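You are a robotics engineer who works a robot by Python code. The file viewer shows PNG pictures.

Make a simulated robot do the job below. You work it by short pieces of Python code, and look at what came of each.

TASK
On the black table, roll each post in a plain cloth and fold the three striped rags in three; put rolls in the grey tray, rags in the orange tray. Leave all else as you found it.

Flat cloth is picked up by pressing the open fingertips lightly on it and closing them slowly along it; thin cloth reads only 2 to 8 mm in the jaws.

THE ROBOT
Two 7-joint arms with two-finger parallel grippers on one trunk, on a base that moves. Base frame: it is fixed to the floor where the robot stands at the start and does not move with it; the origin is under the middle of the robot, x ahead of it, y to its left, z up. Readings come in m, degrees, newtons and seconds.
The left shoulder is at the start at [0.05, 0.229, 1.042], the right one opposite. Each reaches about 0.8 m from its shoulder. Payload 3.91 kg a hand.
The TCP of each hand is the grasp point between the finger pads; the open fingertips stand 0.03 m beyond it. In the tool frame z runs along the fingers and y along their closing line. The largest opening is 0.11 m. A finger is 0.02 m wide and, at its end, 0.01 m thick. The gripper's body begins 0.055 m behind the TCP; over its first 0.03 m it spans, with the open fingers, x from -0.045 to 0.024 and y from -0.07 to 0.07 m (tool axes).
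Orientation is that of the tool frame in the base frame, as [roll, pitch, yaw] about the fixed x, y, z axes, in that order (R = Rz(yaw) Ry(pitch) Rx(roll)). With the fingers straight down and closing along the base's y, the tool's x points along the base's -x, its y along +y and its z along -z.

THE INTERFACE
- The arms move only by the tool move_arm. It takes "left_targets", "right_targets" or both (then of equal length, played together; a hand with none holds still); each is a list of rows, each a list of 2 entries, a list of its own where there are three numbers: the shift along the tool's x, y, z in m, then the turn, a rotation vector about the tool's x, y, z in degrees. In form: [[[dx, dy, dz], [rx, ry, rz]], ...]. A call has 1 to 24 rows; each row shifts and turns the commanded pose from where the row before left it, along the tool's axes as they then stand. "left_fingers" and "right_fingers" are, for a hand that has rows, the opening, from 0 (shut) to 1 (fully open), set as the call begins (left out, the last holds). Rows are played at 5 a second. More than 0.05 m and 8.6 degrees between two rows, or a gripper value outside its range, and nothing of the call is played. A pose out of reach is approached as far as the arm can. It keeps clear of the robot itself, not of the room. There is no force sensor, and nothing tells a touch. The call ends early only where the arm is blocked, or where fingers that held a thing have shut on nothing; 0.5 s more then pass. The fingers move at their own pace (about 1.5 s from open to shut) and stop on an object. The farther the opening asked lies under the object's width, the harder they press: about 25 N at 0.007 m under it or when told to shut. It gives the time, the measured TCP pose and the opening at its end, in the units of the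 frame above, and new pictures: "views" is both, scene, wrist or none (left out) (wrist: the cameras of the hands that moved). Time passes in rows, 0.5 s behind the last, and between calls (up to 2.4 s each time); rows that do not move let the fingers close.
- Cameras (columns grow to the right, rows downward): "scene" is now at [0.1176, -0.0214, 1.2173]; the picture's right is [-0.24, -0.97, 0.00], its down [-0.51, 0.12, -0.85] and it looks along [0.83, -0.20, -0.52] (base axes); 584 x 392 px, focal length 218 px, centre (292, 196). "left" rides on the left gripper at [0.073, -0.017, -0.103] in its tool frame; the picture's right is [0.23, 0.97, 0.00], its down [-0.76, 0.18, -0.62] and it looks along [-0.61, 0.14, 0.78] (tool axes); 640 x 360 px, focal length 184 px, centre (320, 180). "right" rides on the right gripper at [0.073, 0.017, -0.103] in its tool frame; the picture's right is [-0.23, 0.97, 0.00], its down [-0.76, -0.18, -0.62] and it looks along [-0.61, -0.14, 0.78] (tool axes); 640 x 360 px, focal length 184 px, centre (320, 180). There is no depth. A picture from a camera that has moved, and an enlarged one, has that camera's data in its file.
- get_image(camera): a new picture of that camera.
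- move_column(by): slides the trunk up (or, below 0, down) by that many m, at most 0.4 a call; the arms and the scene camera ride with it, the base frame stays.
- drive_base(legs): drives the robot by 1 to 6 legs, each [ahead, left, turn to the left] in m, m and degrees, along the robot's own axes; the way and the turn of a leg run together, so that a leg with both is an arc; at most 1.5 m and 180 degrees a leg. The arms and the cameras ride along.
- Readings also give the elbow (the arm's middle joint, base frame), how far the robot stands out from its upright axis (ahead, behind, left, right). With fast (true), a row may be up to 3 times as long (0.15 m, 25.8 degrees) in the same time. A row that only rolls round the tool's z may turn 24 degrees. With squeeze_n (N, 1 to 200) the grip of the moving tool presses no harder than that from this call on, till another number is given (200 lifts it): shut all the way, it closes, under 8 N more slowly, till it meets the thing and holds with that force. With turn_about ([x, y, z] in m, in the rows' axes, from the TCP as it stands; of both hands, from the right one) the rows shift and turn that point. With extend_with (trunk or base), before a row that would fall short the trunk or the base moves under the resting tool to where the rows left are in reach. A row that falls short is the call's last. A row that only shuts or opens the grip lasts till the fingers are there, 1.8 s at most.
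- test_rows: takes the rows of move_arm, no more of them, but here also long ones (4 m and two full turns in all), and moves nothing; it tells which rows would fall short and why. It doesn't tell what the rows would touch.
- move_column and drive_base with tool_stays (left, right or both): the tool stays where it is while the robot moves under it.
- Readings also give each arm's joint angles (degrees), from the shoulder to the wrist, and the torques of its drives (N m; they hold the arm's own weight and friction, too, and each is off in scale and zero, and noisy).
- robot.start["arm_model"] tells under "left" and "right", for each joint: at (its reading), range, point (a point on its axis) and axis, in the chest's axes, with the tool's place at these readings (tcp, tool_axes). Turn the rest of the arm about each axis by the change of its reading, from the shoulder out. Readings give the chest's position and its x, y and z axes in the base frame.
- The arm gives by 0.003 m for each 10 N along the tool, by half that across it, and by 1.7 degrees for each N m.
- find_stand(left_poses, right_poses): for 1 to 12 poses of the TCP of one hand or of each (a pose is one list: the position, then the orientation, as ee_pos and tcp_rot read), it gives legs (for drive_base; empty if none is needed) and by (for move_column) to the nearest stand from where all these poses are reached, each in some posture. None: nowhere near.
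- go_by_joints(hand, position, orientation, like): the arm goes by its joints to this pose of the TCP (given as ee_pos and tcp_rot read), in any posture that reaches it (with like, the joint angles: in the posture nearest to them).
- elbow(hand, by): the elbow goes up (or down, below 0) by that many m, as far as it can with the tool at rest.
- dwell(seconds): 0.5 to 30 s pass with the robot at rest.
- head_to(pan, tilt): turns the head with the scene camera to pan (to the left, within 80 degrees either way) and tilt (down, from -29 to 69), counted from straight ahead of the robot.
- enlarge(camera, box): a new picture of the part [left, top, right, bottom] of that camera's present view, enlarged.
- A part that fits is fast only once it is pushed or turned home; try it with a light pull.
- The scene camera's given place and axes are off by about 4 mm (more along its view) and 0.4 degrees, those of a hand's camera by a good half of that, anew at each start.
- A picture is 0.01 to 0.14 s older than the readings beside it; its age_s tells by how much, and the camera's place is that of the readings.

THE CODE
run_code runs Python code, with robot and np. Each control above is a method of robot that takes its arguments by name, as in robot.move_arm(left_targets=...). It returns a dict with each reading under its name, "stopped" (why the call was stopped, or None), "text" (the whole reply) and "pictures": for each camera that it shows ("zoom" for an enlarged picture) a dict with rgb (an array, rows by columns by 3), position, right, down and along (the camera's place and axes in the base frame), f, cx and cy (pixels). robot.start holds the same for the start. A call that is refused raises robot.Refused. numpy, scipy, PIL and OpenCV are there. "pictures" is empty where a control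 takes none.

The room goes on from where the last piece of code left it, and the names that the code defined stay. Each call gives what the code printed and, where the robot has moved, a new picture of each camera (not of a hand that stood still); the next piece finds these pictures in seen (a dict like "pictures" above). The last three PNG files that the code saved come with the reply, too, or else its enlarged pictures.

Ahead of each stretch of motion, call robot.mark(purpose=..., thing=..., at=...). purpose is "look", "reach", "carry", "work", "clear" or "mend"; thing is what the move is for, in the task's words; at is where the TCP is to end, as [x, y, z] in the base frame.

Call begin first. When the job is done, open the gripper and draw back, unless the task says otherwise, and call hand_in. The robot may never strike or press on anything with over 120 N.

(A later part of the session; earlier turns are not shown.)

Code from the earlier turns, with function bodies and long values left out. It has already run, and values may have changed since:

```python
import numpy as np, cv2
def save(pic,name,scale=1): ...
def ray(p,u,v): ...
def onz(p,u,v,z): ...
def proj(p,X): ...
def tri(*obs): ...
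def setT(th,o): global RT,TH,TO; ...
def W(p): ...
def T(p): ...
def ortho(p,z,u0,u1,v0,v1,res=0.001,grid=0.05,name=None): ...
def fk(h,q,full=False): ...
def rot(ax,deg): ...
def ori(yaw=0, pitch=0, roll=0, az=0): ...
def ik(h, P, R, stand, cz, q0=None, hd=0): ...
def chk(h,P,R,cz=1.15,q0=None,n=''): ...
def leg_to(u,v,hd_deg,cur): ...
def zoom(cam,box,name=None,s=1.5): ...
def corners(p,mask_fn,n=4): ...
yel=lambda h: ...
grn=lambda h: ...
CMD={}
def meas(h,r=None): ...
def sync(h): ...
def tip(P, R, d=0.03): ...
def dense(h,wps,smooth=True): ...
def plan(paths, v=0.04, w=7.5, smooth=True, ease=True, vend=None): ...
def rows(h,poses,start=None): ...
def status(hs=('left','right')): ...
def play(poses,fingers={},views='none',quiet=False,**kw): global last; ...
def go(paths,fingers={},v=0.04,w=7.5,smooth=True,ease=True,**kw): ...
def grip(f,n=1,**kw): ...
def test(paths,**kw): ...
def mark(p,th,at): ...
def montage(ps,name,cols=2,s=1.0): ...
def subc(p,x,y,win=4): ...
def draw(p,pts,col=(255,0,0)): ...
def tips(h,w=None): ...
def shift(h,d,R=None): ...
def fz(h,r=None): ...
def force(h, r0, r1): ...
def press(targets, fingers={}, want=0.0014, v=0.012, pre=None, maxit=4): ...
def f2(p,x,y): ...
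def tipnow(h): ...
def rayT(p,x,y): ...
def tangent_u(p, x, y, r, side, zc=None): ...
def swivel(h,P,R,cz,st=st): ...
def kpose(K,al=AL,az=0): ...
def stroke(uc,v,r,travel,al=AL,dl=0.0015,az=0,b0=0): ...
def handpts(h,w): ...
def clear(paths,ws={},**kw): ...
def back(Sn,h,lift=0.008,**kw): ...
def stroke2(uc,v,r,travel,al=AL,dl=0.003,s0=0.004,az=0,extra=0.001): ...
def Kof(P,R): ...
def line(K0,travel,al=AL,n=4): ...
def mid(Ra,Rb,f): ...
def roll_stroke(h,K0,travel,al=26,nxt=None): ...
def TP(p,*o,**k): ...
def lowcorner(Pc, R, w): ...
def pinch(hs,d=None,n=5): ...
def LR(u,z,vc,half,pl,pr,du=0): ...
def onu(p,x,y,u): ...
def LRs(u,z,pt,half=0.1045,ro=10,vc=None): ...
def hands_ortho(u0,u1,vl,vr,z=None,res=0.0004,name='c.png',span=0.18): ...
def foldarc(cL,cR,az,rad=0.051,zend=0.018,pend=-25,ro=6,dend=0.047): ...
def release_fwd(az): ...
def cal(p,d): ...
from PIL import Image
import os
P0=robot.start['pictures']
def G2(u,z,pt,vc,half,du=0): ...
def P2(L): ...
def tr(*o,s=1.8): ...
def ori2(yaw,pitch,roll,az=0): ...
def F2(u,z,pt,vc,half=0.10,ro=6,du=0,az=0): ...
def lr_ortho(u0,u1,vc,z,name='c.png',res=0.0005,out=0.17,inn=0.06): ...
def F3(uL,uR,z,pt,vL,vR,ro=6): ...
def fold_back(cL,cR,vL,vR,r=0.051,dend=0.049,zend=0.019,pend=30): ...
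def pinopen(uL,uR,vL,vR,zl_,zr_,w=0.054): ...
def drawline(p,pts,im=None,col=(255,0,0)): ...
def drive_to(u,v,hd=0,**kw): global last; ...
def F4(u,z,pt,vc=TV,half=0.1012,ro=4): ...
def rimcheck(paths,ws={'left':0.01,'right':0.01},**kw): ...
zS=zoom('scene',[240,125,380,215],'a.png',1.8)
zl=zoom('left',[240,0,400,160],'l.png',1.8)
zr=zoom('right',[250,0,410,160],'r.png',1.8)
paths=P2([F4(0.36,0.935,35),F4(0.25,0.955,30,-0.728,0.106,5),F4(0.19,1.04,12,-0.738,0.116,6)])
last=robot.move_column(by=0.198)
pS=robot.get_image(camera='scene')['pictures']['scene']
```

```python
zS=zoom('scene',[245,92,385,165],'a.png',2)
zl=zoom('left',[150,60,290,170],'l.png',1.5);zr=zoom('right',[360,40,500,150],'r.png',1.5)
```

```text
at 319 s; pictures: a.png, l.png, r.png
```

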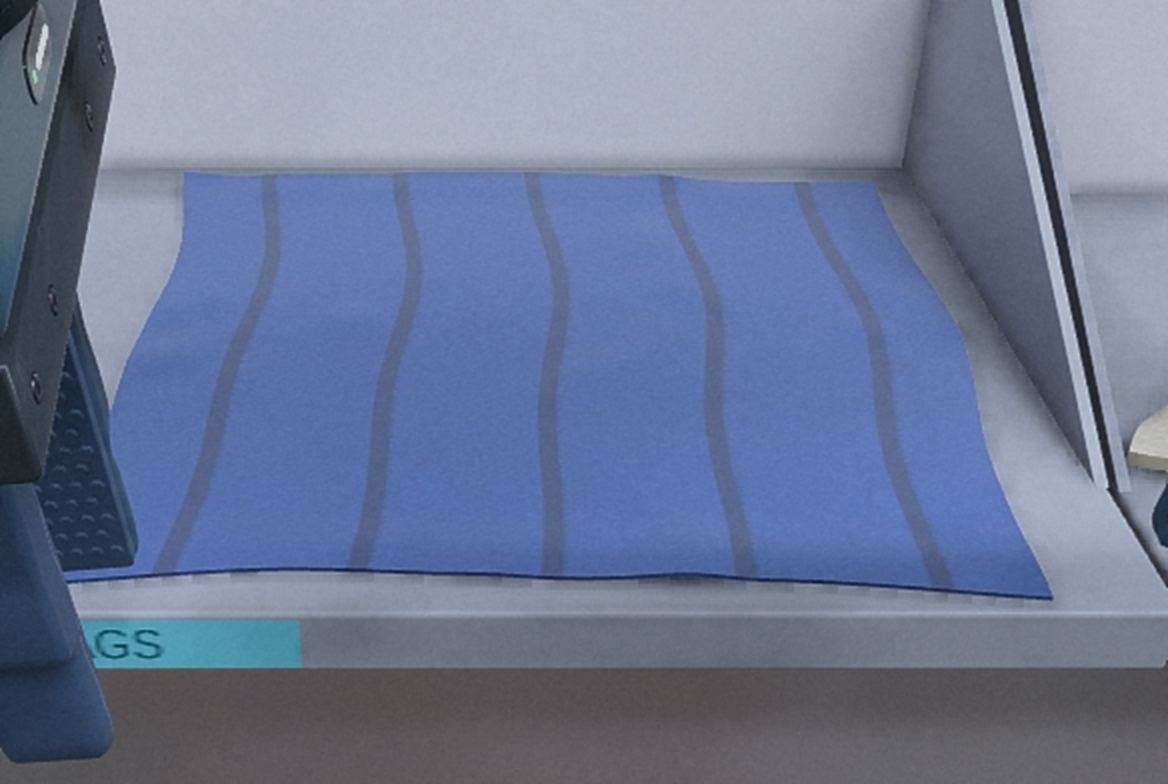

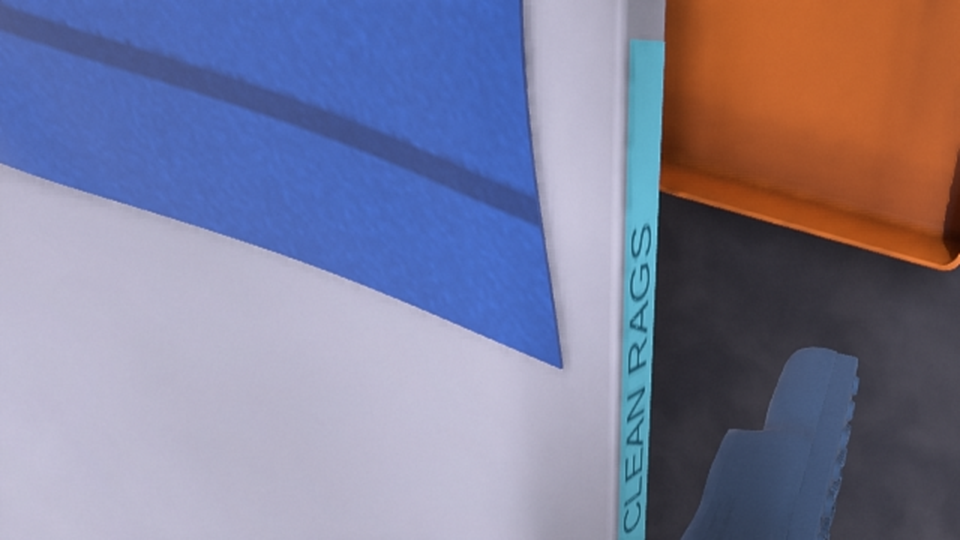

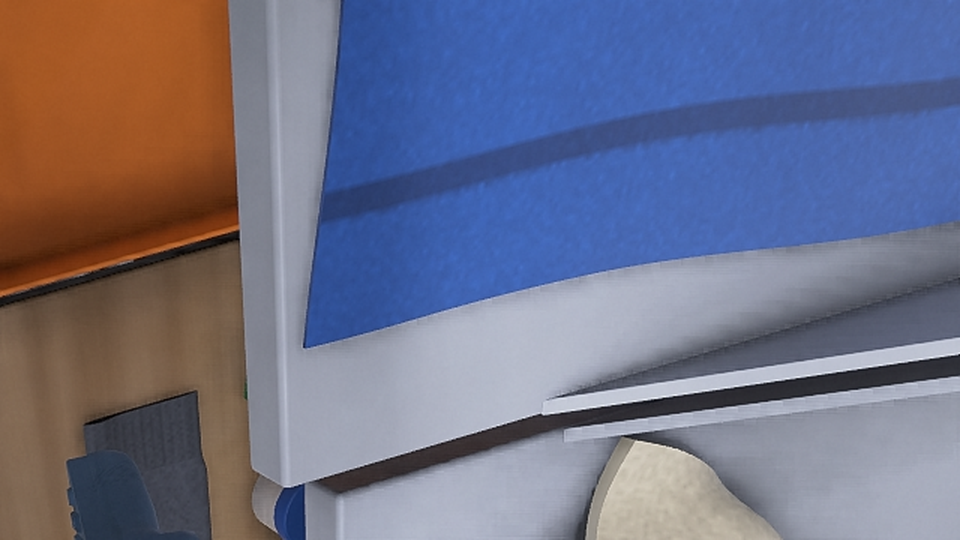

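```python
def trs(*o):
    X,e=tri(*[(p,x/s,y/s) for p,x,y,s in o]); return np.round(T(X),4),e
print('R corner',trs((zS,1053,597,2),(zr,304,348,1.5)))
print('R stripe',trs((zS,942,589,2),(zr,321,208,1.5)))
print('L stripe',trs((zS,164,572,2),(zl,539,213,1.5)))
for z in (1.185,1.19):
    print(z,'Lc',np.round(T(onz(zl,563/1.5,368/1.5,z)),4),'Ls',np.round(T(onz(zl,539/1.5,213/1.5,z)),4),'edge',np.round(T(onz(zl,618/1.5,368/1.5,z)),4),'Rc',np.round(T(onz(zr,304/1.5,348/1.5,z)),4),'Rs',np.round(T(onz(zr,321/1.5,208/1.5,z)),4),'edge',np.round(T(onz(zr,280/1.5,348/1.5,z)),4),'bracket',np.round(T(onz(zr,543/1.5,402/1.5,z)),4))
    print('  far',np.round(T(onz(zS,185/2,172/2,z)),3),np.round(T(onz(zS,875/2,182/2,z)),3))
z1=zoom('scene',[465,90,584,170],'a.png',1.5); z2=zoom('scene',[500,230,584,330],'b.png',1.2); z3=zoom('right',[410,110,560,260],'c.png',1.5)
```

```text
R corner (array([ 0.2761, -0.8539,  1.1974]), [0.0022, 0.0022])
R stripe (array([ 0.2801, -0.8278,  1.1975]), [0.0013, 0.0013])
L stripe (array([ 0.2913, -0.6284,  1.1962]), [0.0013, 0.0013])
1.185 Lc [ 0.2935 -0.5897  1.185 ] Ls [ 0.2987 -0.6237  1.185 ] edge [ 0.2797 -0.5937  1.185 ] Rc [ 0.2835 -0.8556  1.185 ] Rs [ 0.2877 -0.8287  1.185 ] edge [ 0.2779 -0.8542  1.185 ] bracket [ 0.3434 -0.8844  1.185 ]
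  far [ 0.62  -0.607  1.185] [ 0.608 -0.88   1.185]
1.19 Lc [ 0.2905 -0.5921  1.19  ] Ls [ 0.2955 -0.6252  1.19  ] edge [ 0.2771 -0.5959  1.19  ] Rc [ 0.2807 -0.8541  1.19  ] Rs [ 0.2848 -0.8279  1.19  ] edge [ 0.2753 -0.8526  1.19  ] bracket [ 0.3391 -0.8821  1.19  ]
  far [ 0.605 -0.609  1.19 ] [ 0.594 -0.876  1.19 ]
at 319 s; pictures: a.png, b.png, c.png
```

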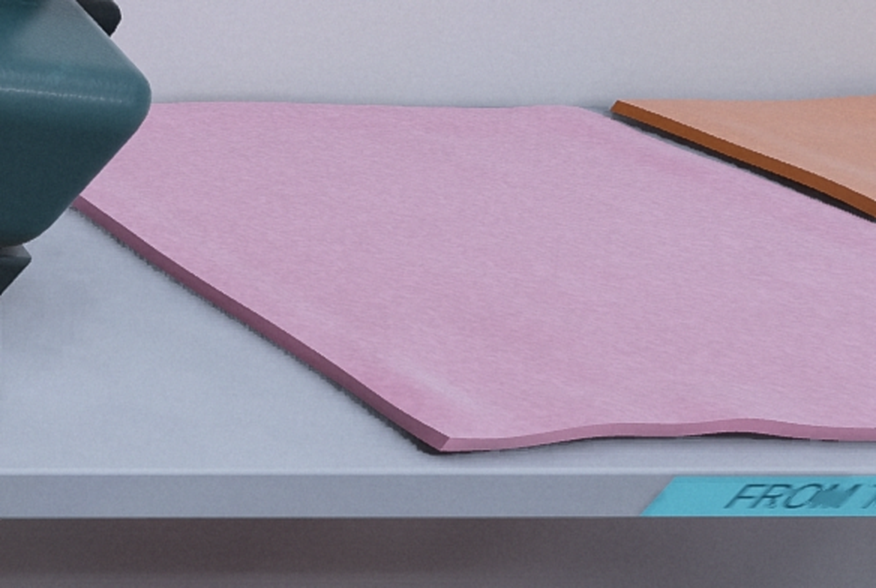

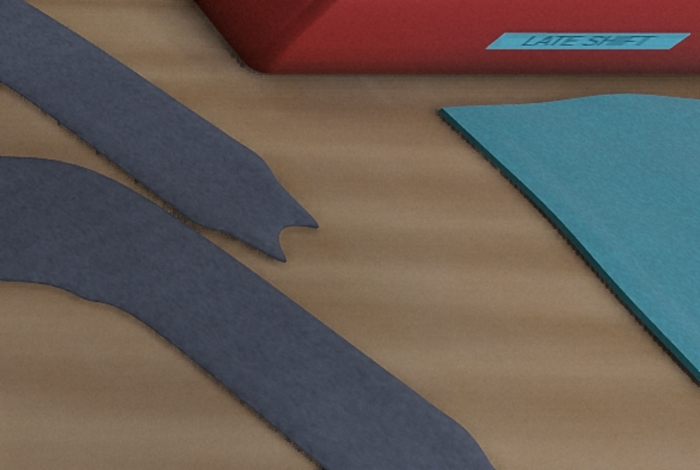

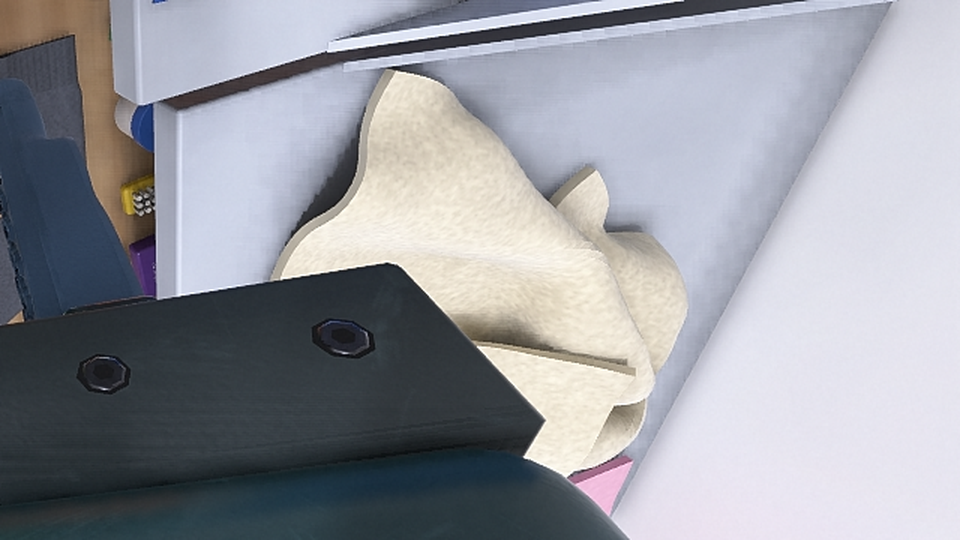

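```python
save(P0['scene'],'s.png',2)
import json
fs=sorted(f for f in os.listdir('pics') if f.endswith('.json'))
seenv=[]
for f in fs:
    j=json.load(open('pics/'+f))
    if 'scene' in f or 'zoom' in f:
        al=np.array(j.get('along',[0,0,0])); pos=np.array(j.get('position',[0,0,0]))
        az=np.degrees(np.arctan2(al[1],al[0]))+22.9; el=np.degrees(np.arcsin(np.clip(al[2],-1,1)))
        key=(round(az/5),round(el/5),round(T(pos)[0]/0.1),round(T(pos)[1]/0.1),round(pos[2]/0.1),round(j.get('f',0)/100))
        if key not in seenv and 'scene' in f: seenv.append(key); print(f,np.round(T(pos),2),round(az),round(el),j.get('f'))
```

```text
000_scene.json [-0.47 -0.49  1.22] 9 -32 217.7
007_scene.json [-0.48 -0.56  1.23] -32 -25 217.7
008_scene.json [-0.53 -0.42  1.22] 73 -28 217.7
011_scene.json [-0.47 -0.49  1.45] 13 -30 217.7
018_scene.json [-0.51 -0.5   1.4 ] 13 -69 217.7
020_scene.json [-0.48 -0.47  1.44] 23 -35 217.7
026_scene.json [-0.19 -0.28  1.44] 0 -35 217.7
035_scene.json [-0.22 -0.36  1.46] -55 -25 217.7
039_scene.json [-0.25 -0.37  1.46] -75 -25 217.7
045_scene.json [-0.26 -0.19  1.46] 78 -25 217.7
047_scene.json [-0.19 -0.3   1.45] -15 -33 217.7
050_scene.json [-0.19 -0.28  1.43] 0 -42 217.7
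054_scene.json [-0.19 -0.28  1.24] 0 -42 217.7
419_scene.json [-0.11 -0.69  1.24] 0 -42 217.7
428_scene.json [-0.32 -0.38  1.24] 0 -42 217.7
519_scene.json [-0.13 -0.69  1.44] 0 -42 217.7
at 319 s; pictures: s.png
```

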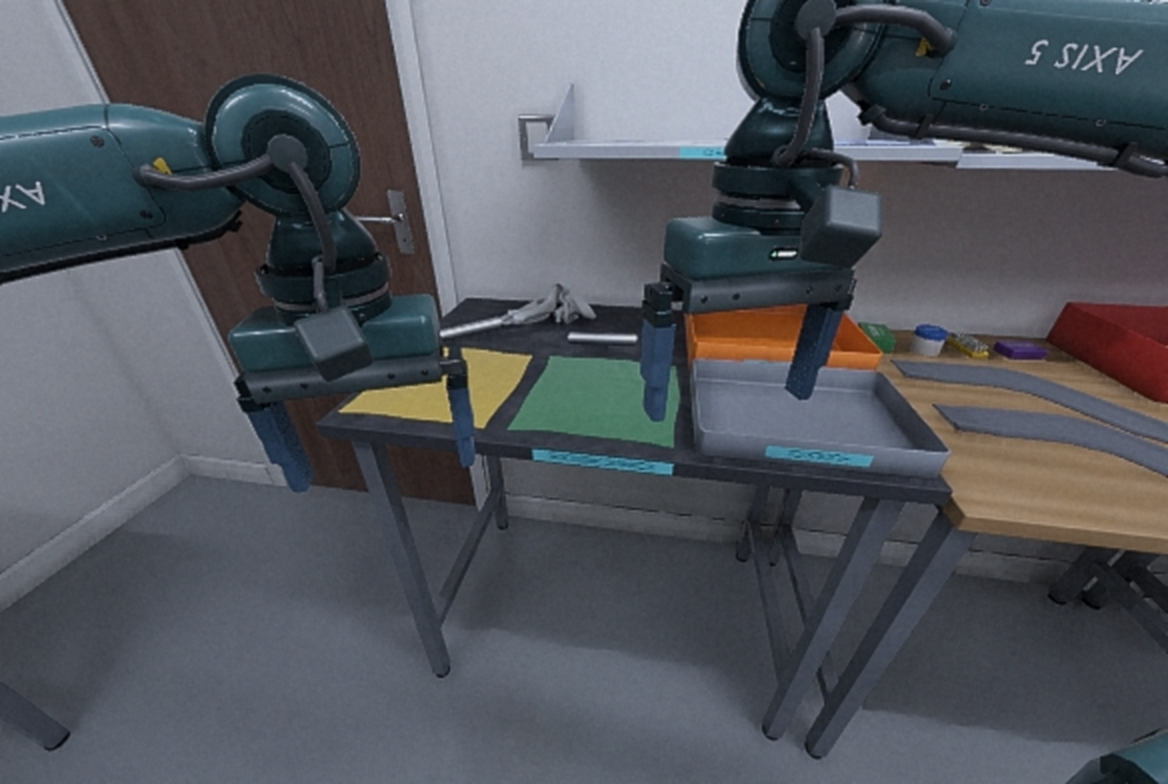

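```python
def ld(n): return np.array(Image.open('pics/'+n+'.png').convert('RGB'))
montage([ld(n) for n in('007_scene','008_scene','035_scene','039_scene','045_scene','011_scene')],'a.png',cols=2,s=1.3)
montage([ld(n) for n in('026_scene','047_scene')],'b.png',cols=2,s=1.3)
```

```text
at 319 s; pictures: a.png, b.png
```

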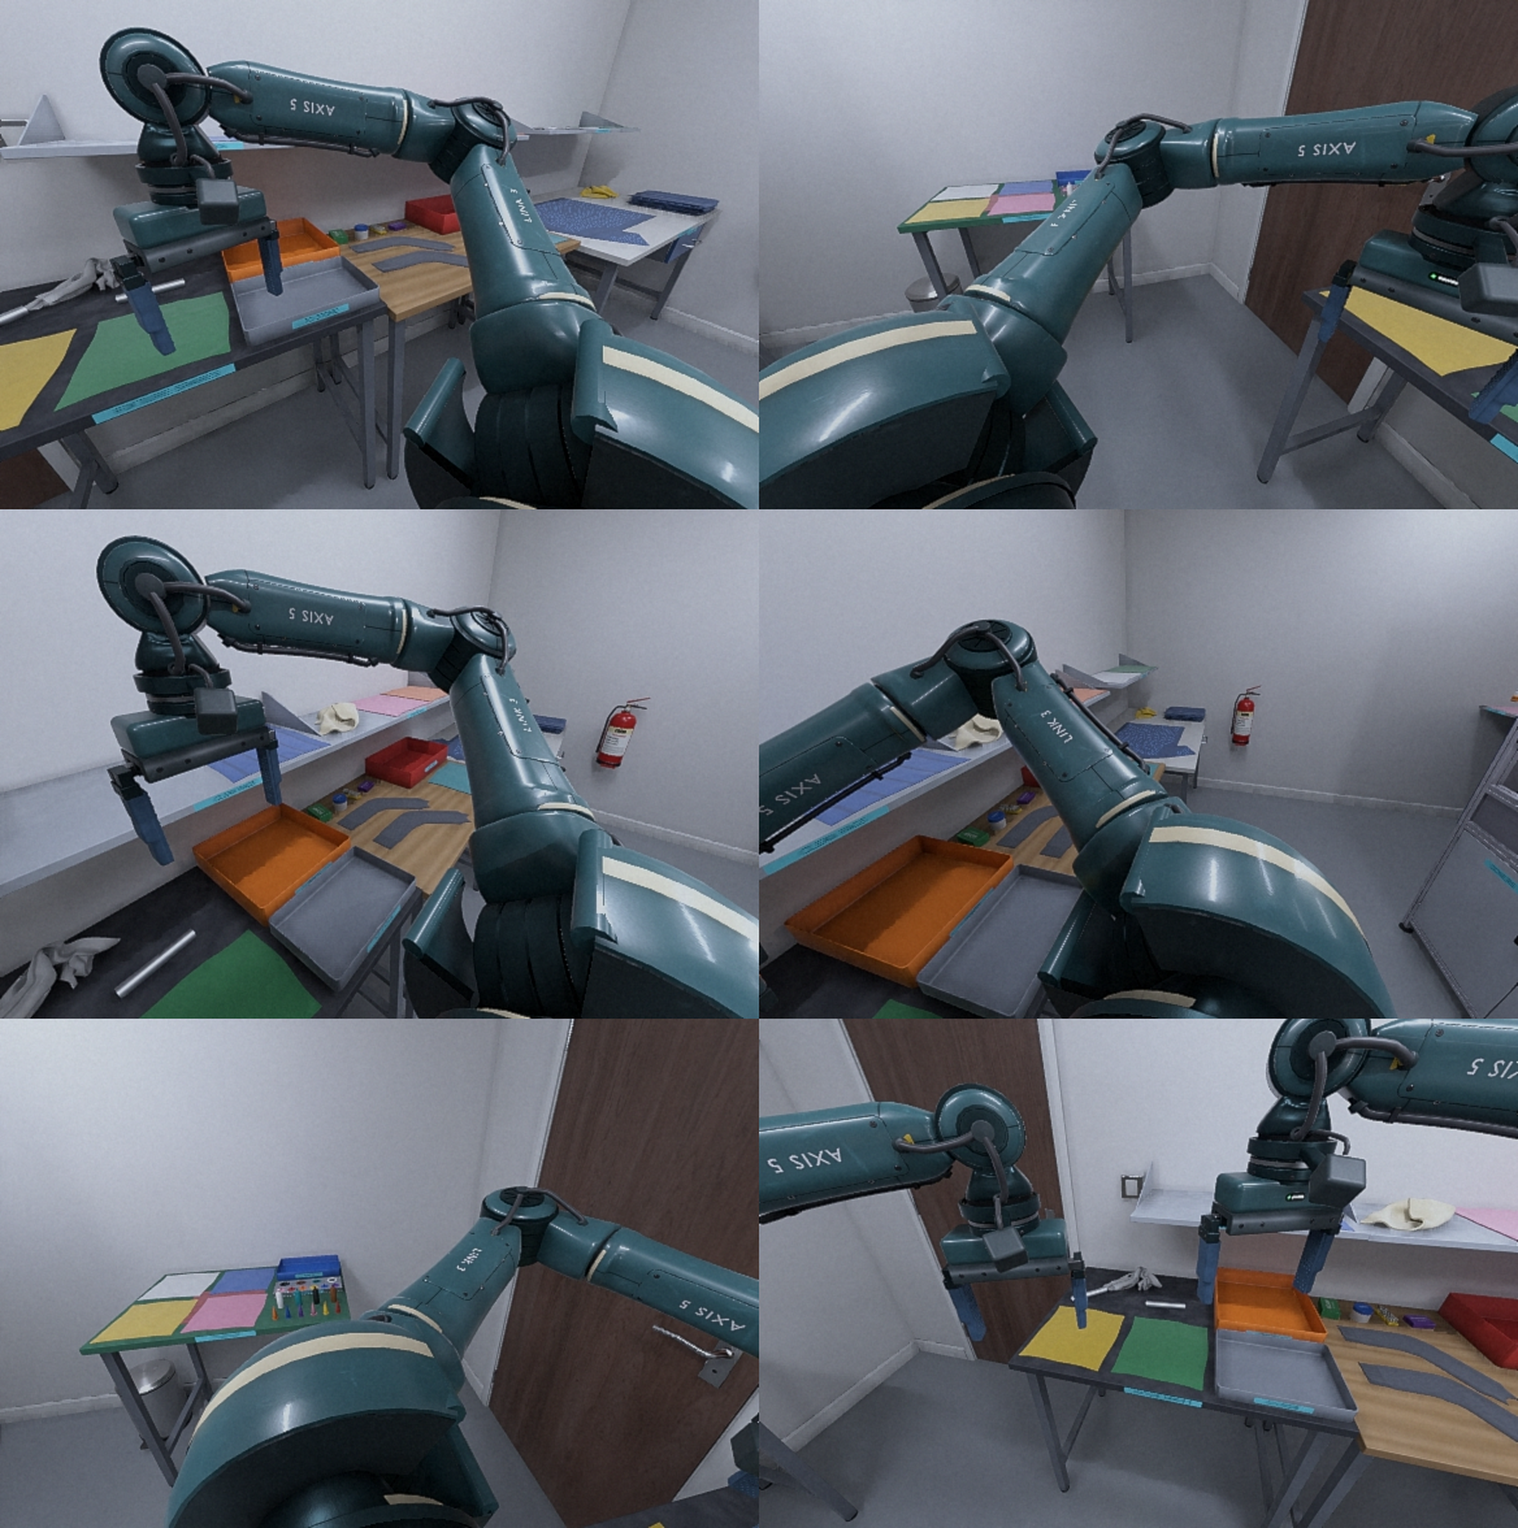

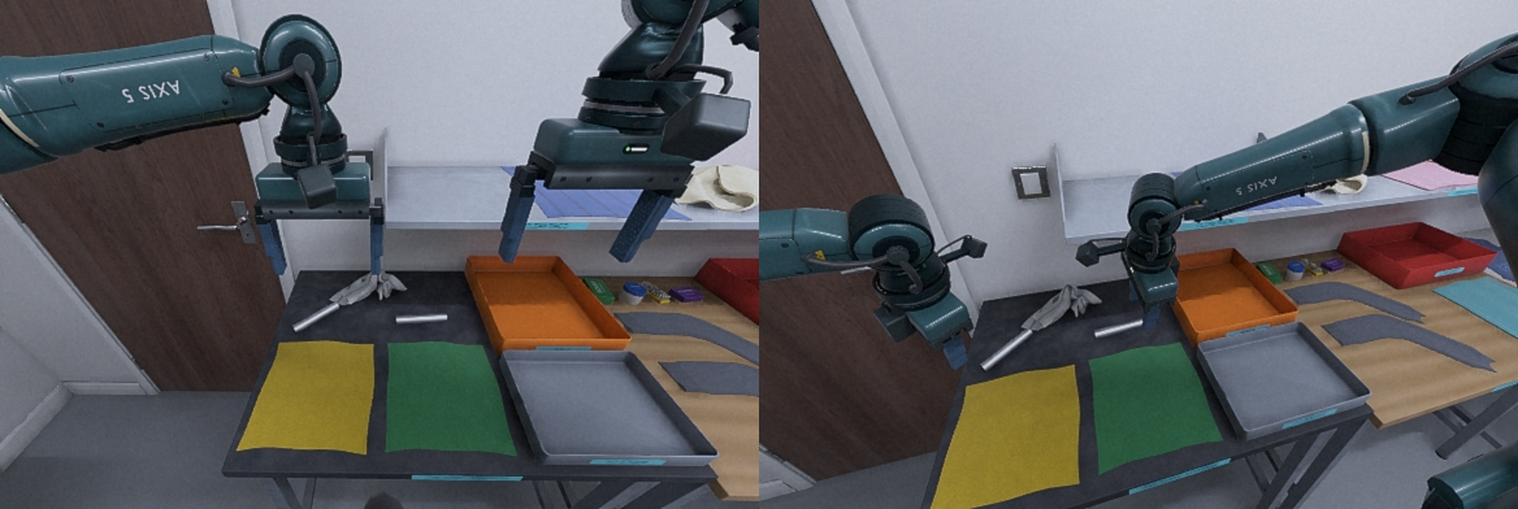

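```python
print('bracket',trs((zS,1093,485,2),(zr,543,400,1.5)))
print('label top',trs((zS,300,621,2),(zl,630,42,1.5)),'label bottom',trs((zS,300,667,2),(zl,664,41,1.5)))
pL=robot.get_image(camera='left')['pictures']['left'];pR=robot.get_image(camera='right')['pictures']['right']
# stripe seen by both hand cameras?
ortho(pL,1.192,0.24,0.62,-0.76,-0.56,res=0.0006,grid=0.02,name='t1.png');ortho(pR,1.192,0.24,0.62,-0.92,-0.72,res=0.0006,grid=0.02,name='t2.png');ortho(zS,1.192,0.24,0.62,-0.92,-0.56,res=0.0006,grid=0.02,name='t3.png')
a,b,c=[np.array(Image.open(n)) for n in('t1.png','t2.png','t3.png')]
Image.fromarray(np.hstack([a,b,c])).save('c.png')
for n in('t1.png','t2.png','t3.png'): os.remove(n)
```

```text
bracket (array([ 0.33  , -0.8791,  1.2   ]), [0.0021, 0.0021])
label top (array([ 0.2755, -0.6635,  1.1909]), [0.0019, 0.0019]) label bottom (array([ 0.2758, -0.6635,  1.1768]), [0.0014, 0.0014])
at 319 s; pictures: c.png
```

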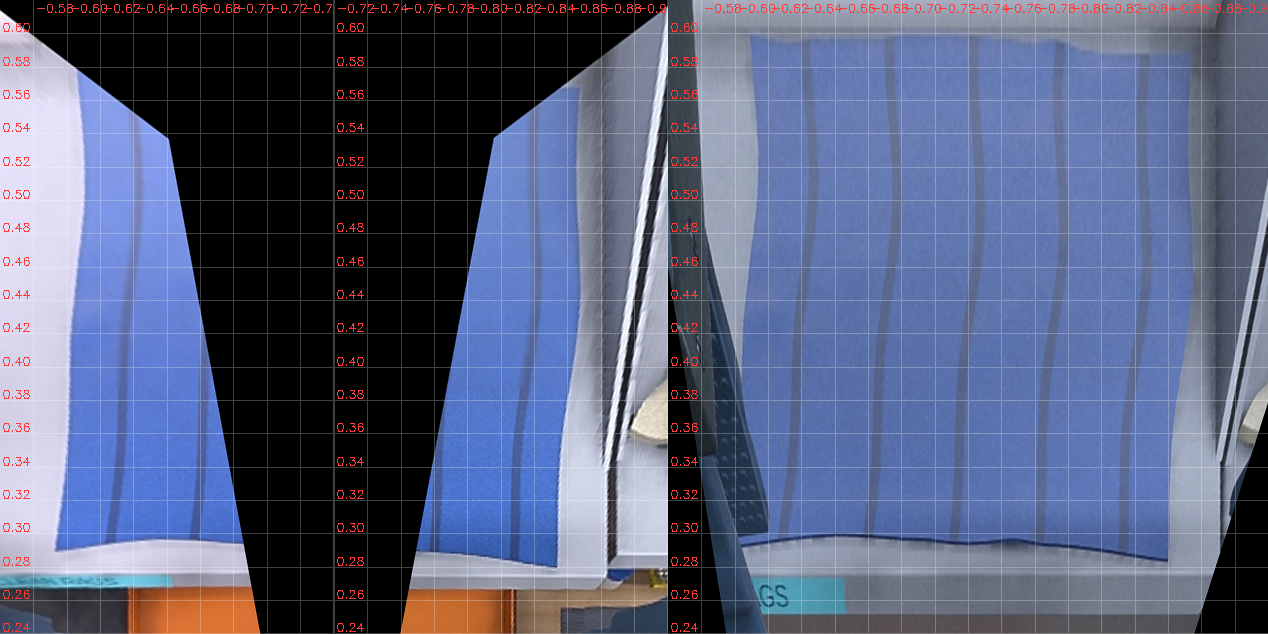

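```python
def U2(uL,uR,zL,zR,pt,vL,vR,w,ro=6):
    n=np.array([np.cos(np.radians(pt)),0,np.sin(np.radians(pt))])
    Rl=ori2(90,pt,-ro);Rr=ori2(-90,pt,ro)
    return (tip(np.array([uL,vL,zL])-n*w/2,Rl),Rl),(tip(np.array([uR,vR,zR])-n*w/2,Rr),Rr)
bL,bR=-0.618,-0.829
pL0,pR0,zl0,zr0=pL,pR,zl,zr
paths=P2([U2(0.262,0.256,1.215,1.215,46,bL,bR,0.068),U2(0.316,0.307,1.205,1.205,50,bL,bR,0.068)])
clear(paths,ws={'left':0.068,'right':0.068}); test(paths)
mark('reach','blue striped rag',[0.27,-0.723,1.19])
go(paths,{'left':0.068,'right':0.068},v=[0.03,0.018],views='both')
pL=last['pictures']['left'];pR=last['pictures']['right'];pS=last['pictures']['scene']
zl=zoom('left',[220,70,400,210],'l.png',1.5);zr=zoom('right',[240,70,420,210],'r.png',1.5)
```

```text
left lowest tip 1.145 body 1.178 highest under shelf 1.289 max u 0.323
right lowest tip 1.145 body 1.178 highest under shelf 1.285 max u 0.314
rows 7 hand gap 0.035
7 rows: every row is in reach
left tcp [ 0.2711 -0.6146  1.1992] err mm [-0.2  0.2  1.1] deg [ 0.3  0.  -0.1] w 0.068 q [121, 30, -115, 118, -124, 64, 8] elb [ 0.05 -0.32  1.41]
right tcp [ 0.2615 -0.8319  1.199 ] err mm [-0.8  0.2  0.9] deg [ 0.1 -0.  -0. ] w 0.068 q [126, 43, -122, 125, -126, 58, 4] elb [ 0.01 -1.12  1.41]
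t 322.0 chest z 1.2796 stopped None
at 322 s; pictures: scene, right, left, l.png, r.png
```

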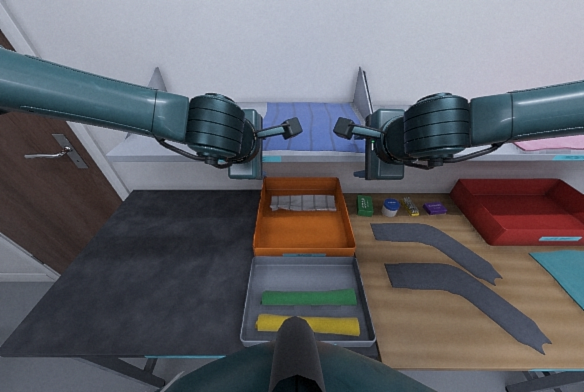

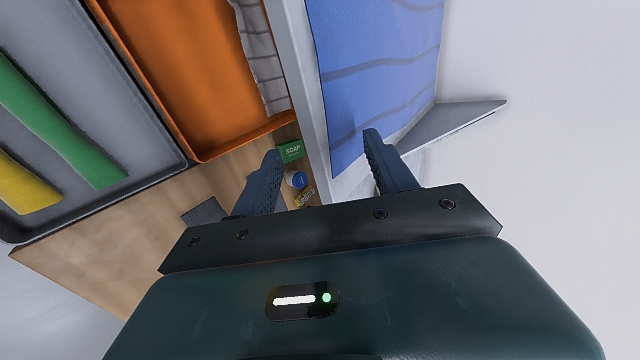

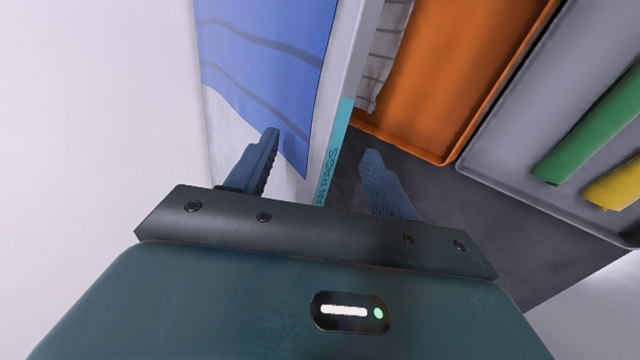

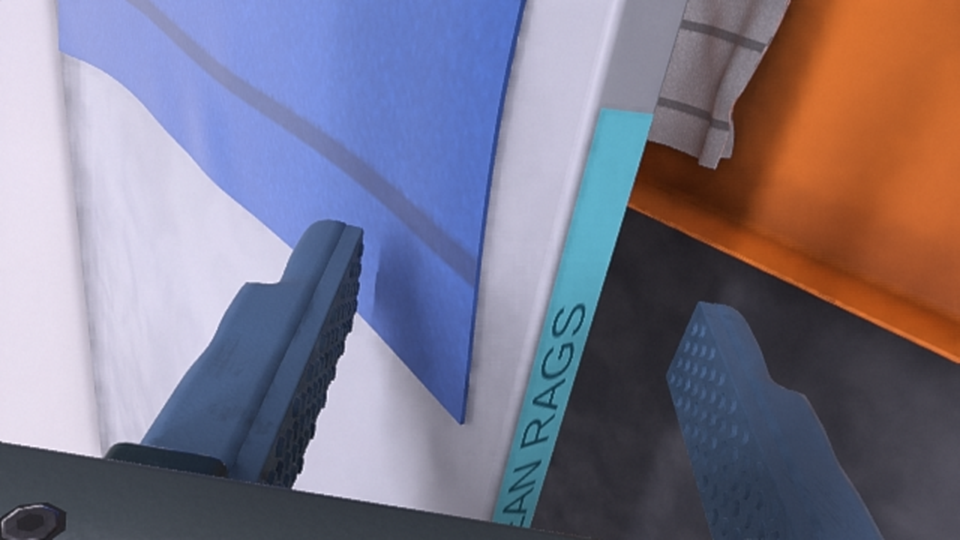

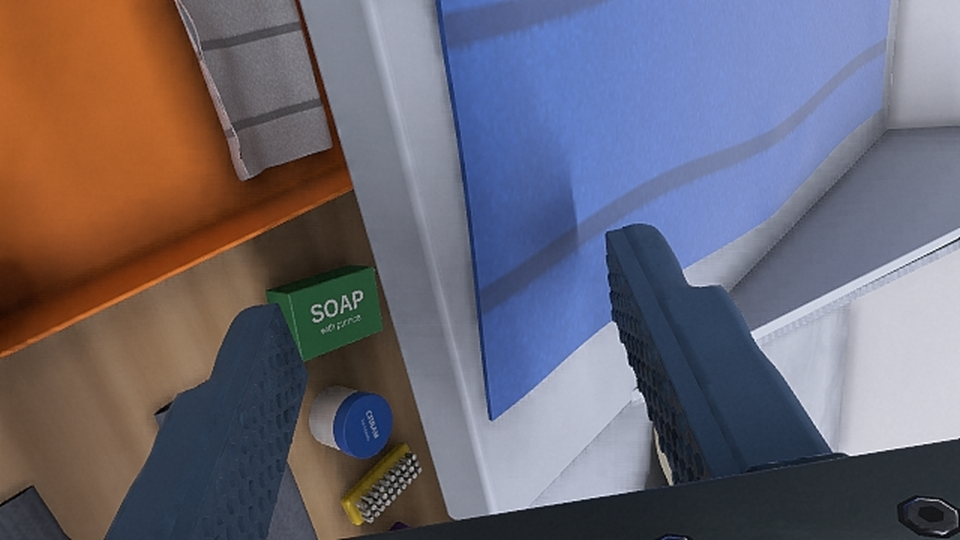

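```python
print(T(zl0['position']),T(zl['position']))
print('Lc',trs((zl0,563,368,1.5),(zl,462,423,1.5)),'Ls',trs((zl0,539,213,1.5),(zl,476,272,1.5)),'label',trs((zl0,630,42,1.5),(zl,601,109,1.5)),trs((zl0,664,41,1.5),(zl,653,114,1.5)))
print('Rc',trs((zr0,304,348,1.5),(zr,491,419,1.5)),'Rs',trs((zr0,321,208,1.5),(zr,481,298,1.5)),'shelf corner',trs((zr0,253,466,1.5),(zr,450,518,1.5)))
```

```text
[ 0.1771 -0.68    1.3765] [ 0.1971 -0.6762  1.2816]
Lc (array([ 0.2903, -0.5925,  1.1906]), [0.0003, 0.0003]) Ls (array([ 0.2947, -0.6258,  1.1915]), [0.0002, 0.0002]) label (array([ 0.2764, -0.6613,  1.1895]), [0.0002, 0.0002]) (array([ 0.2755, -0.6618,  1.1774]), [0.0004, 0.0004])
Rc (array([ 0.284 , -0.855 ,  1.1854]), [0.0009, 0.0009]) Rs (array([ 0.2879, -0.8276,  1.1864]), [0.0013, 0.0013]) shelf corner (array([ 0.2786, -0.886 ,  1.1688]), [0.0003, 0.0003])
at 322 s; pictures: none, as the robot has not moved
```

```python
(a,Ra),(b,Rb)=U2(0.316,0.309,1.1905,1.1875,50,bL,bR,0.068)
press({'left':(a+Ra[:,2]*0.03,Ra),'right':(b+Rb[:,2]*0.03,Rb)},want=0.0014,v=0.006,maxit=5)
status()
zl=zoom('left',[220,70,400,210]);zr=zoom('right',[240,70,420,210]);montage([zl,zr],'c.png')
```

```text
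{'left': (np.float64(1.1), [0.5, -1.0, -2.2], 1.1655), 'right': (np.float64(1.4), [-1.7, 0.9, -1.0], 1.1628)}
left tcp [ 0.2706 -0.6142  1.1847] err mm [-0.7  0.7  1.1] deg [ 0.4  0.  -0. ] w 0.068 q [120, 30, -117, 119, -127, 63, 11] elb [ 0.06 -0.32  1.41]
right tcp [ 0.263  -0.8316  1.182 ] err mm [-1.3  0.5  1.4] deg [ 0.1 -0.  -0.1] w 0.068 q [124, 43, -124, 125, -130, 58, 6] elb [ 0.01 -1.12  1.4 ]
t 323.1 chest z 1.2796 stopped None
at 323 s; pictures: scene, right, left, c.png
```

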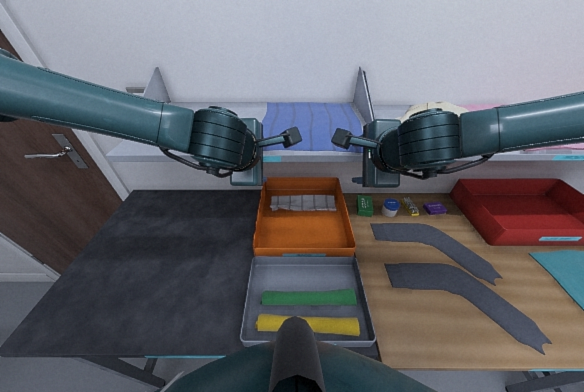

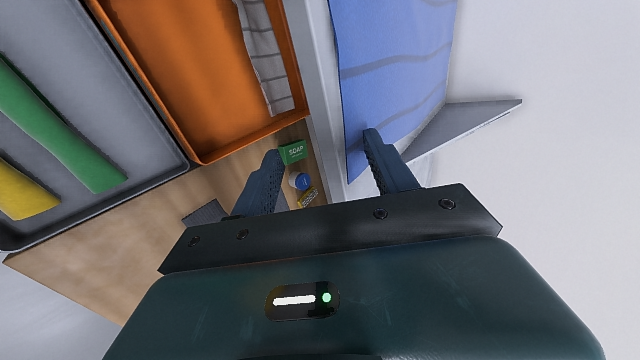

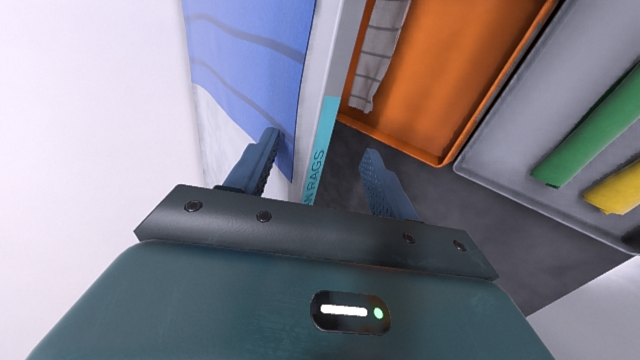

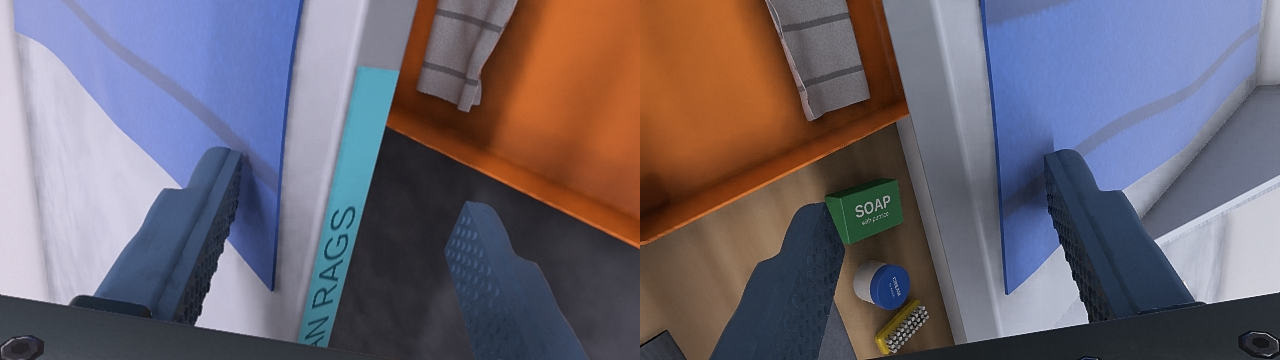

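```python
mark('work','blue striped rag',[0.235,-0.723,1.183])
r0=last
seq=[(0,1),(0.15,1),(0.45,1),(0.8,1),(1,1)]
play({'left':[shift('left',[-0.037*f,0,-0.0013*g]) for f,g in seq],'right':[shift('right',[-0.028*f,0,-0.0008*g]) for f,g in seq]},views='both')
print({h:np.round(force(h,r0,last),1) for h in CMD})
zl=zoom('left',[220,70,400,210]);zr=zoom('right',[240,70,420,210]);montage([zl,zr],'c.png')
```

```text
left tcp [ 0.2337 -0.6134  1.1831] err mm [-0.6  1.5  0.8] deg [ 0.4  0.  -0. ] w 0.068 q [120, 31, -116, 126, -128, 68, 15] elb [ 0.05 -0.32  1.41]
right tcp [ 0.2354 -0.8314  1.1816] err mm [-0.9  0.7  1.8] deg [ 0.1 -0.2 -0. ] w 0.0683 q [125, 44, -123, 131, -131, 61, 9] elb [ 0.01 -1.12  1.4 ]
t 324.6 chest z 1.2795 stopped None
{'left': array([-0.6,  1. ,  0.4]), 'right': array([ 1.7,  0.3, -2.8])}
at 325 s; pictures: scene, right, left, c.png
```

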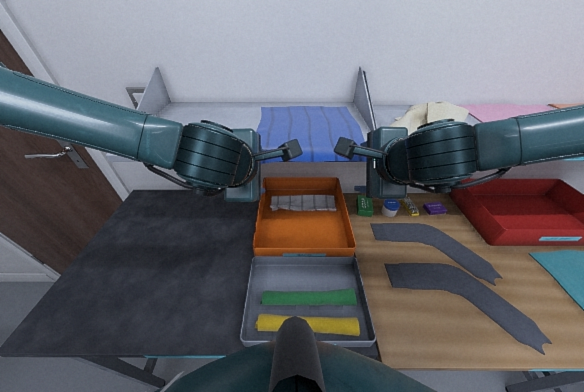

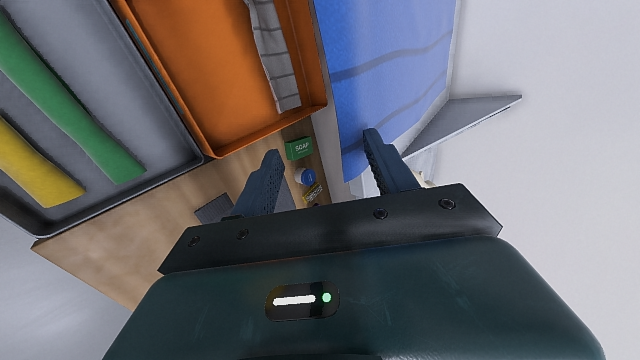

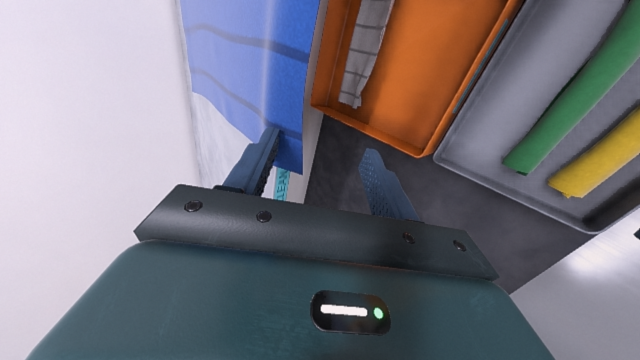

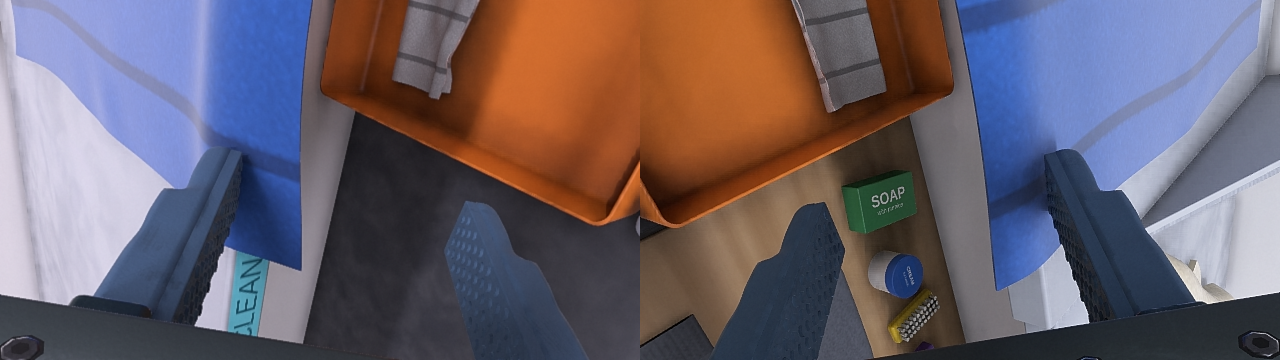

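```python
def L2(u,z,pt,vL,vR,w,ro=6,duR=0.003,dzR=-0.003):  # pose from the lower fingertip
    return U2(u,u+duR,z,z+dzR,pt,vL,vR,-w,ro)
mark('reach','blue striped rag',[0.25,-0.723,1.212])
paths=P2([L2(0.236,1.143,50,bL,bR,0.068),L2(0.262,1.151,51,bL,bR,0.068),L2(0.2715,1.166,52,bL,bR,0.068),L2(0.2725,1.192,52,bL,bR,0.068)])
go(paths,v=[0.006,0.02,0.014,0.016],quiet=True)
out=P2([L2(0.2725,1.192,52,bL,bR,w) for w in (0.045,0.028,0.012,0.002,0.002)])
play(out,{h:0 for h in CMD},squeeze_n=25,views='both')
zl=zoom('left',[220,70,400,210]);zr=zoom('right',[240,70,420,210]);montage([zl,zr],'c.png')
```

```text
left tcp [ 0.2482 -0.6137  1.212 ] err mm [-1.4  1.2  0.8] deg [ 0.2  0.  -0.1] w 0.002 q [124, 31, -115, 124, -125, 66, 12] elb [ 0.04 -0.32  1.42]
right tcp [ 0.252  -0.8319  1.2114] err mm [-0.6  0.2  3.2] deg [ 0.  -0.   0.3] w 0.002 q [128, 44, -122, 128, -127, 60, 4] elb [ 0.   -1.12  1.41]
t 327.9 chest z 1.2793 stopped None
at 328 s; pictures: scene, right, left, c.png
```

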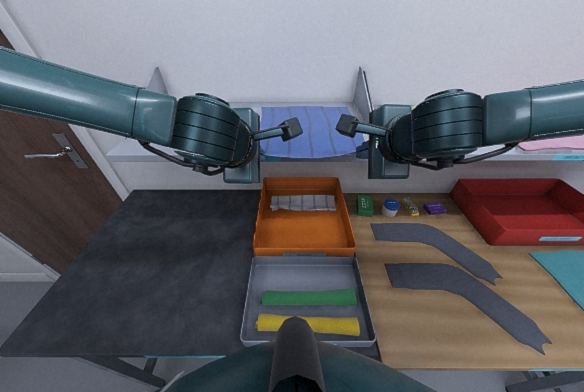

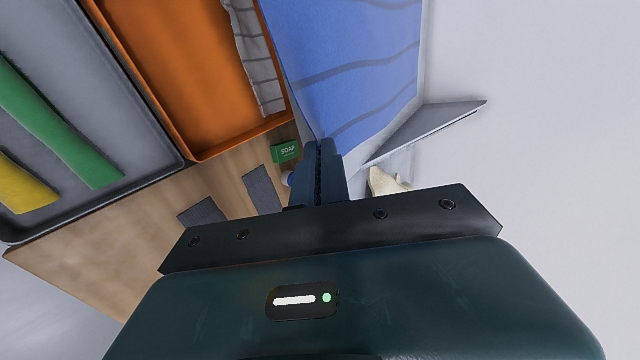

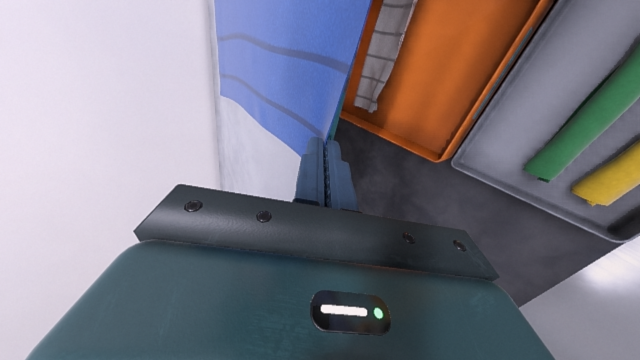

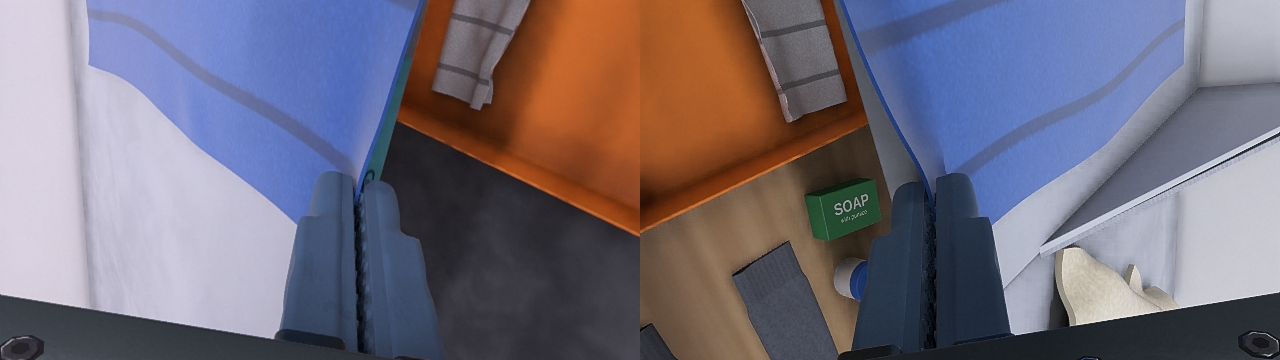

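```python
mark('carry','blue striped rag',[0.07,-0.37,0.86])
paths=P2([F3(0.262,0.265,1.215,50,bL,bR),F3(0.225,0.226,1.28,42,bL,bR),F3(0.18,0.18,1.345,30,bL+0.01,bR+0.01)])
clear(paths); test(paths)
go(paths,v=[0.015,0.03,0.035],views='scene')
pS=last['pictures']['scene']; save(pS,'s.png',2)
```

```text
left lowest tip 1.200 body 1.207 highest under shelf 1.218 max u 0.273
right lowest tip 1.199 body 1.206 highest under shelf 1.217 max u 0.276
rows 6 hand gap 0.035
6 rows: every row is in reach
left tcp [ 0.1647 -0.6043  1.3724] err mm [-0.3  0.5  1.6] deg [ 0.1  0.1 -0.2] w 0.0018 q [140, 34, -97, 109, -71, 83, -16] elb [-0.02 -0.3   1.48]
right tcp [ 0.1644 -0.8219  1.3724] err mm [-0.7  0.2  1.6] deg [ 0.1 -0.1  0.3] w 0.002 q [148, 42, -106, 113, -67, 80, -24] elb [-0.06 -1.11  1.48]
t 330.3 chest z 1.2806 stopped None
at 330 s; pictures: scene, right, left, s.png
```

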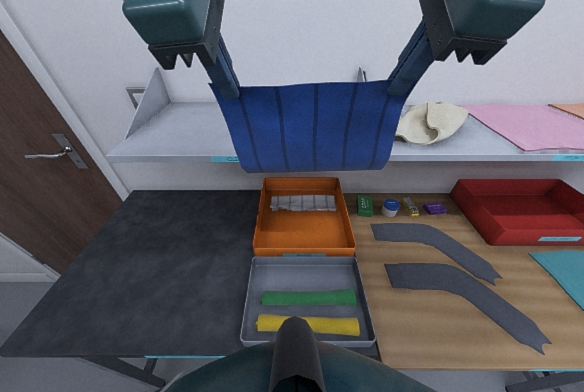

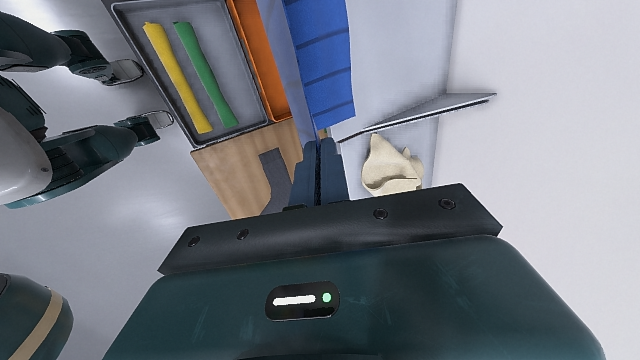

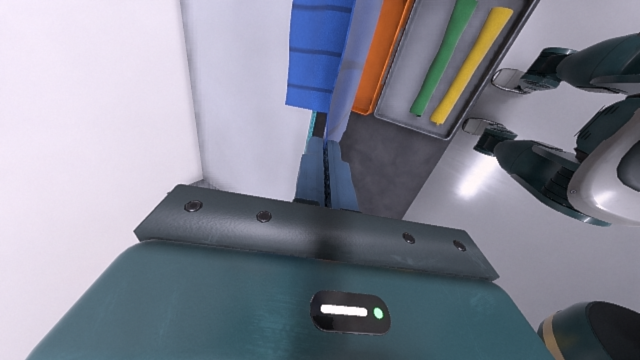

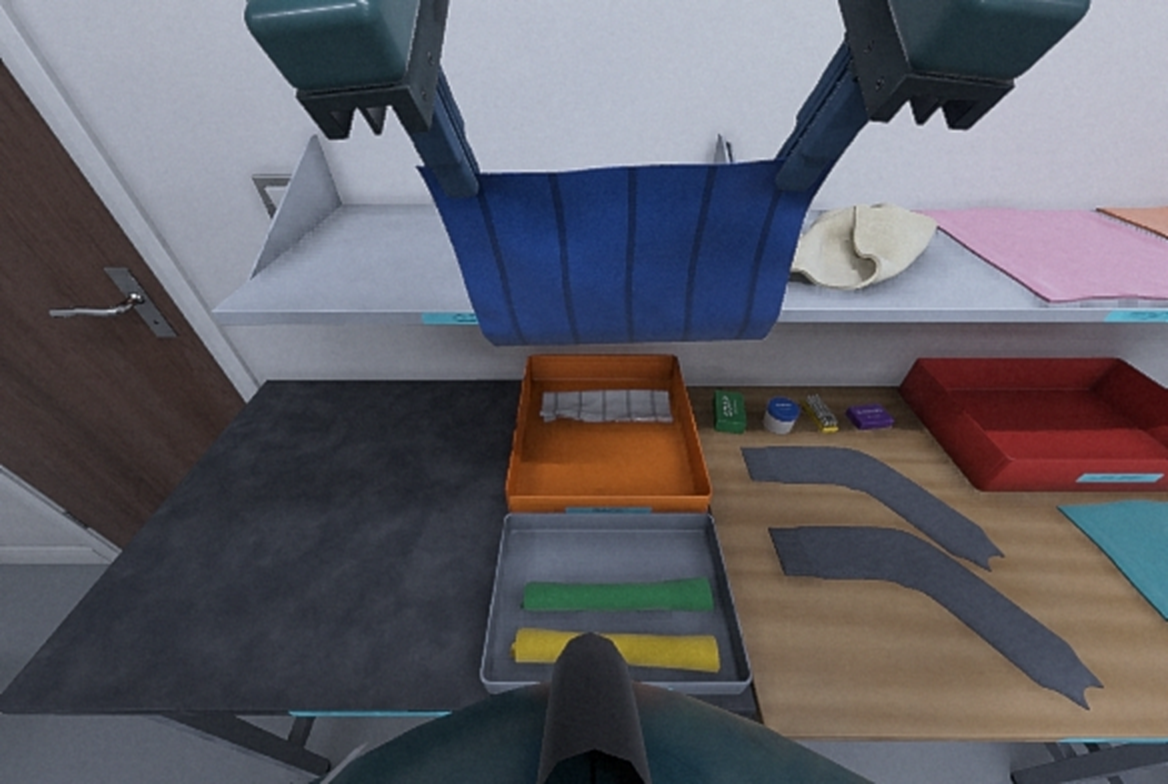

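```python
drive_to(-0.432,-0.372)
last=robot.move_column(by=-0.198)
for h in CMD: sync(h)
status(); print(tipnow('left'),tipnow('right'))
pS=robot.get_image(camera='scene')['pictures']['scene']; pL=robot.get_image(camera='left')['pictures']['left'];pR=robot.get_image(camera='right')['pictures']['right']
save(pS,'s.png',2)
```

```text
[-0.196  0.315  0.1  ] None [0.199, 0.0748, -22.8] [-0.434 -0.373  1.28 ]
left tcp [-0.0307 -0.2884  1.1747] err mm [0. 0. 0.] deg [0. 0. 0.] w 0.0018 q [140, 34, -97, 109, -71, 83, -16] elb [-0.21  0.01  1.29]
right tcp [-0.0288 -0.5055  1.1746] err mm [0. 0. 0.] deg [0. 0. 0.] w 0.002 q [148, 42, -106, 112, -67, 80, -24] elb [-0.25 -0.79  1.29]
t 337.1 chest z 1.0821 stopped None
[-0.0158 -0.2915  1.1488] [-0.014  -0.5023  1.1487]
at 337 s; pictures: scene, right, left, s.png
```

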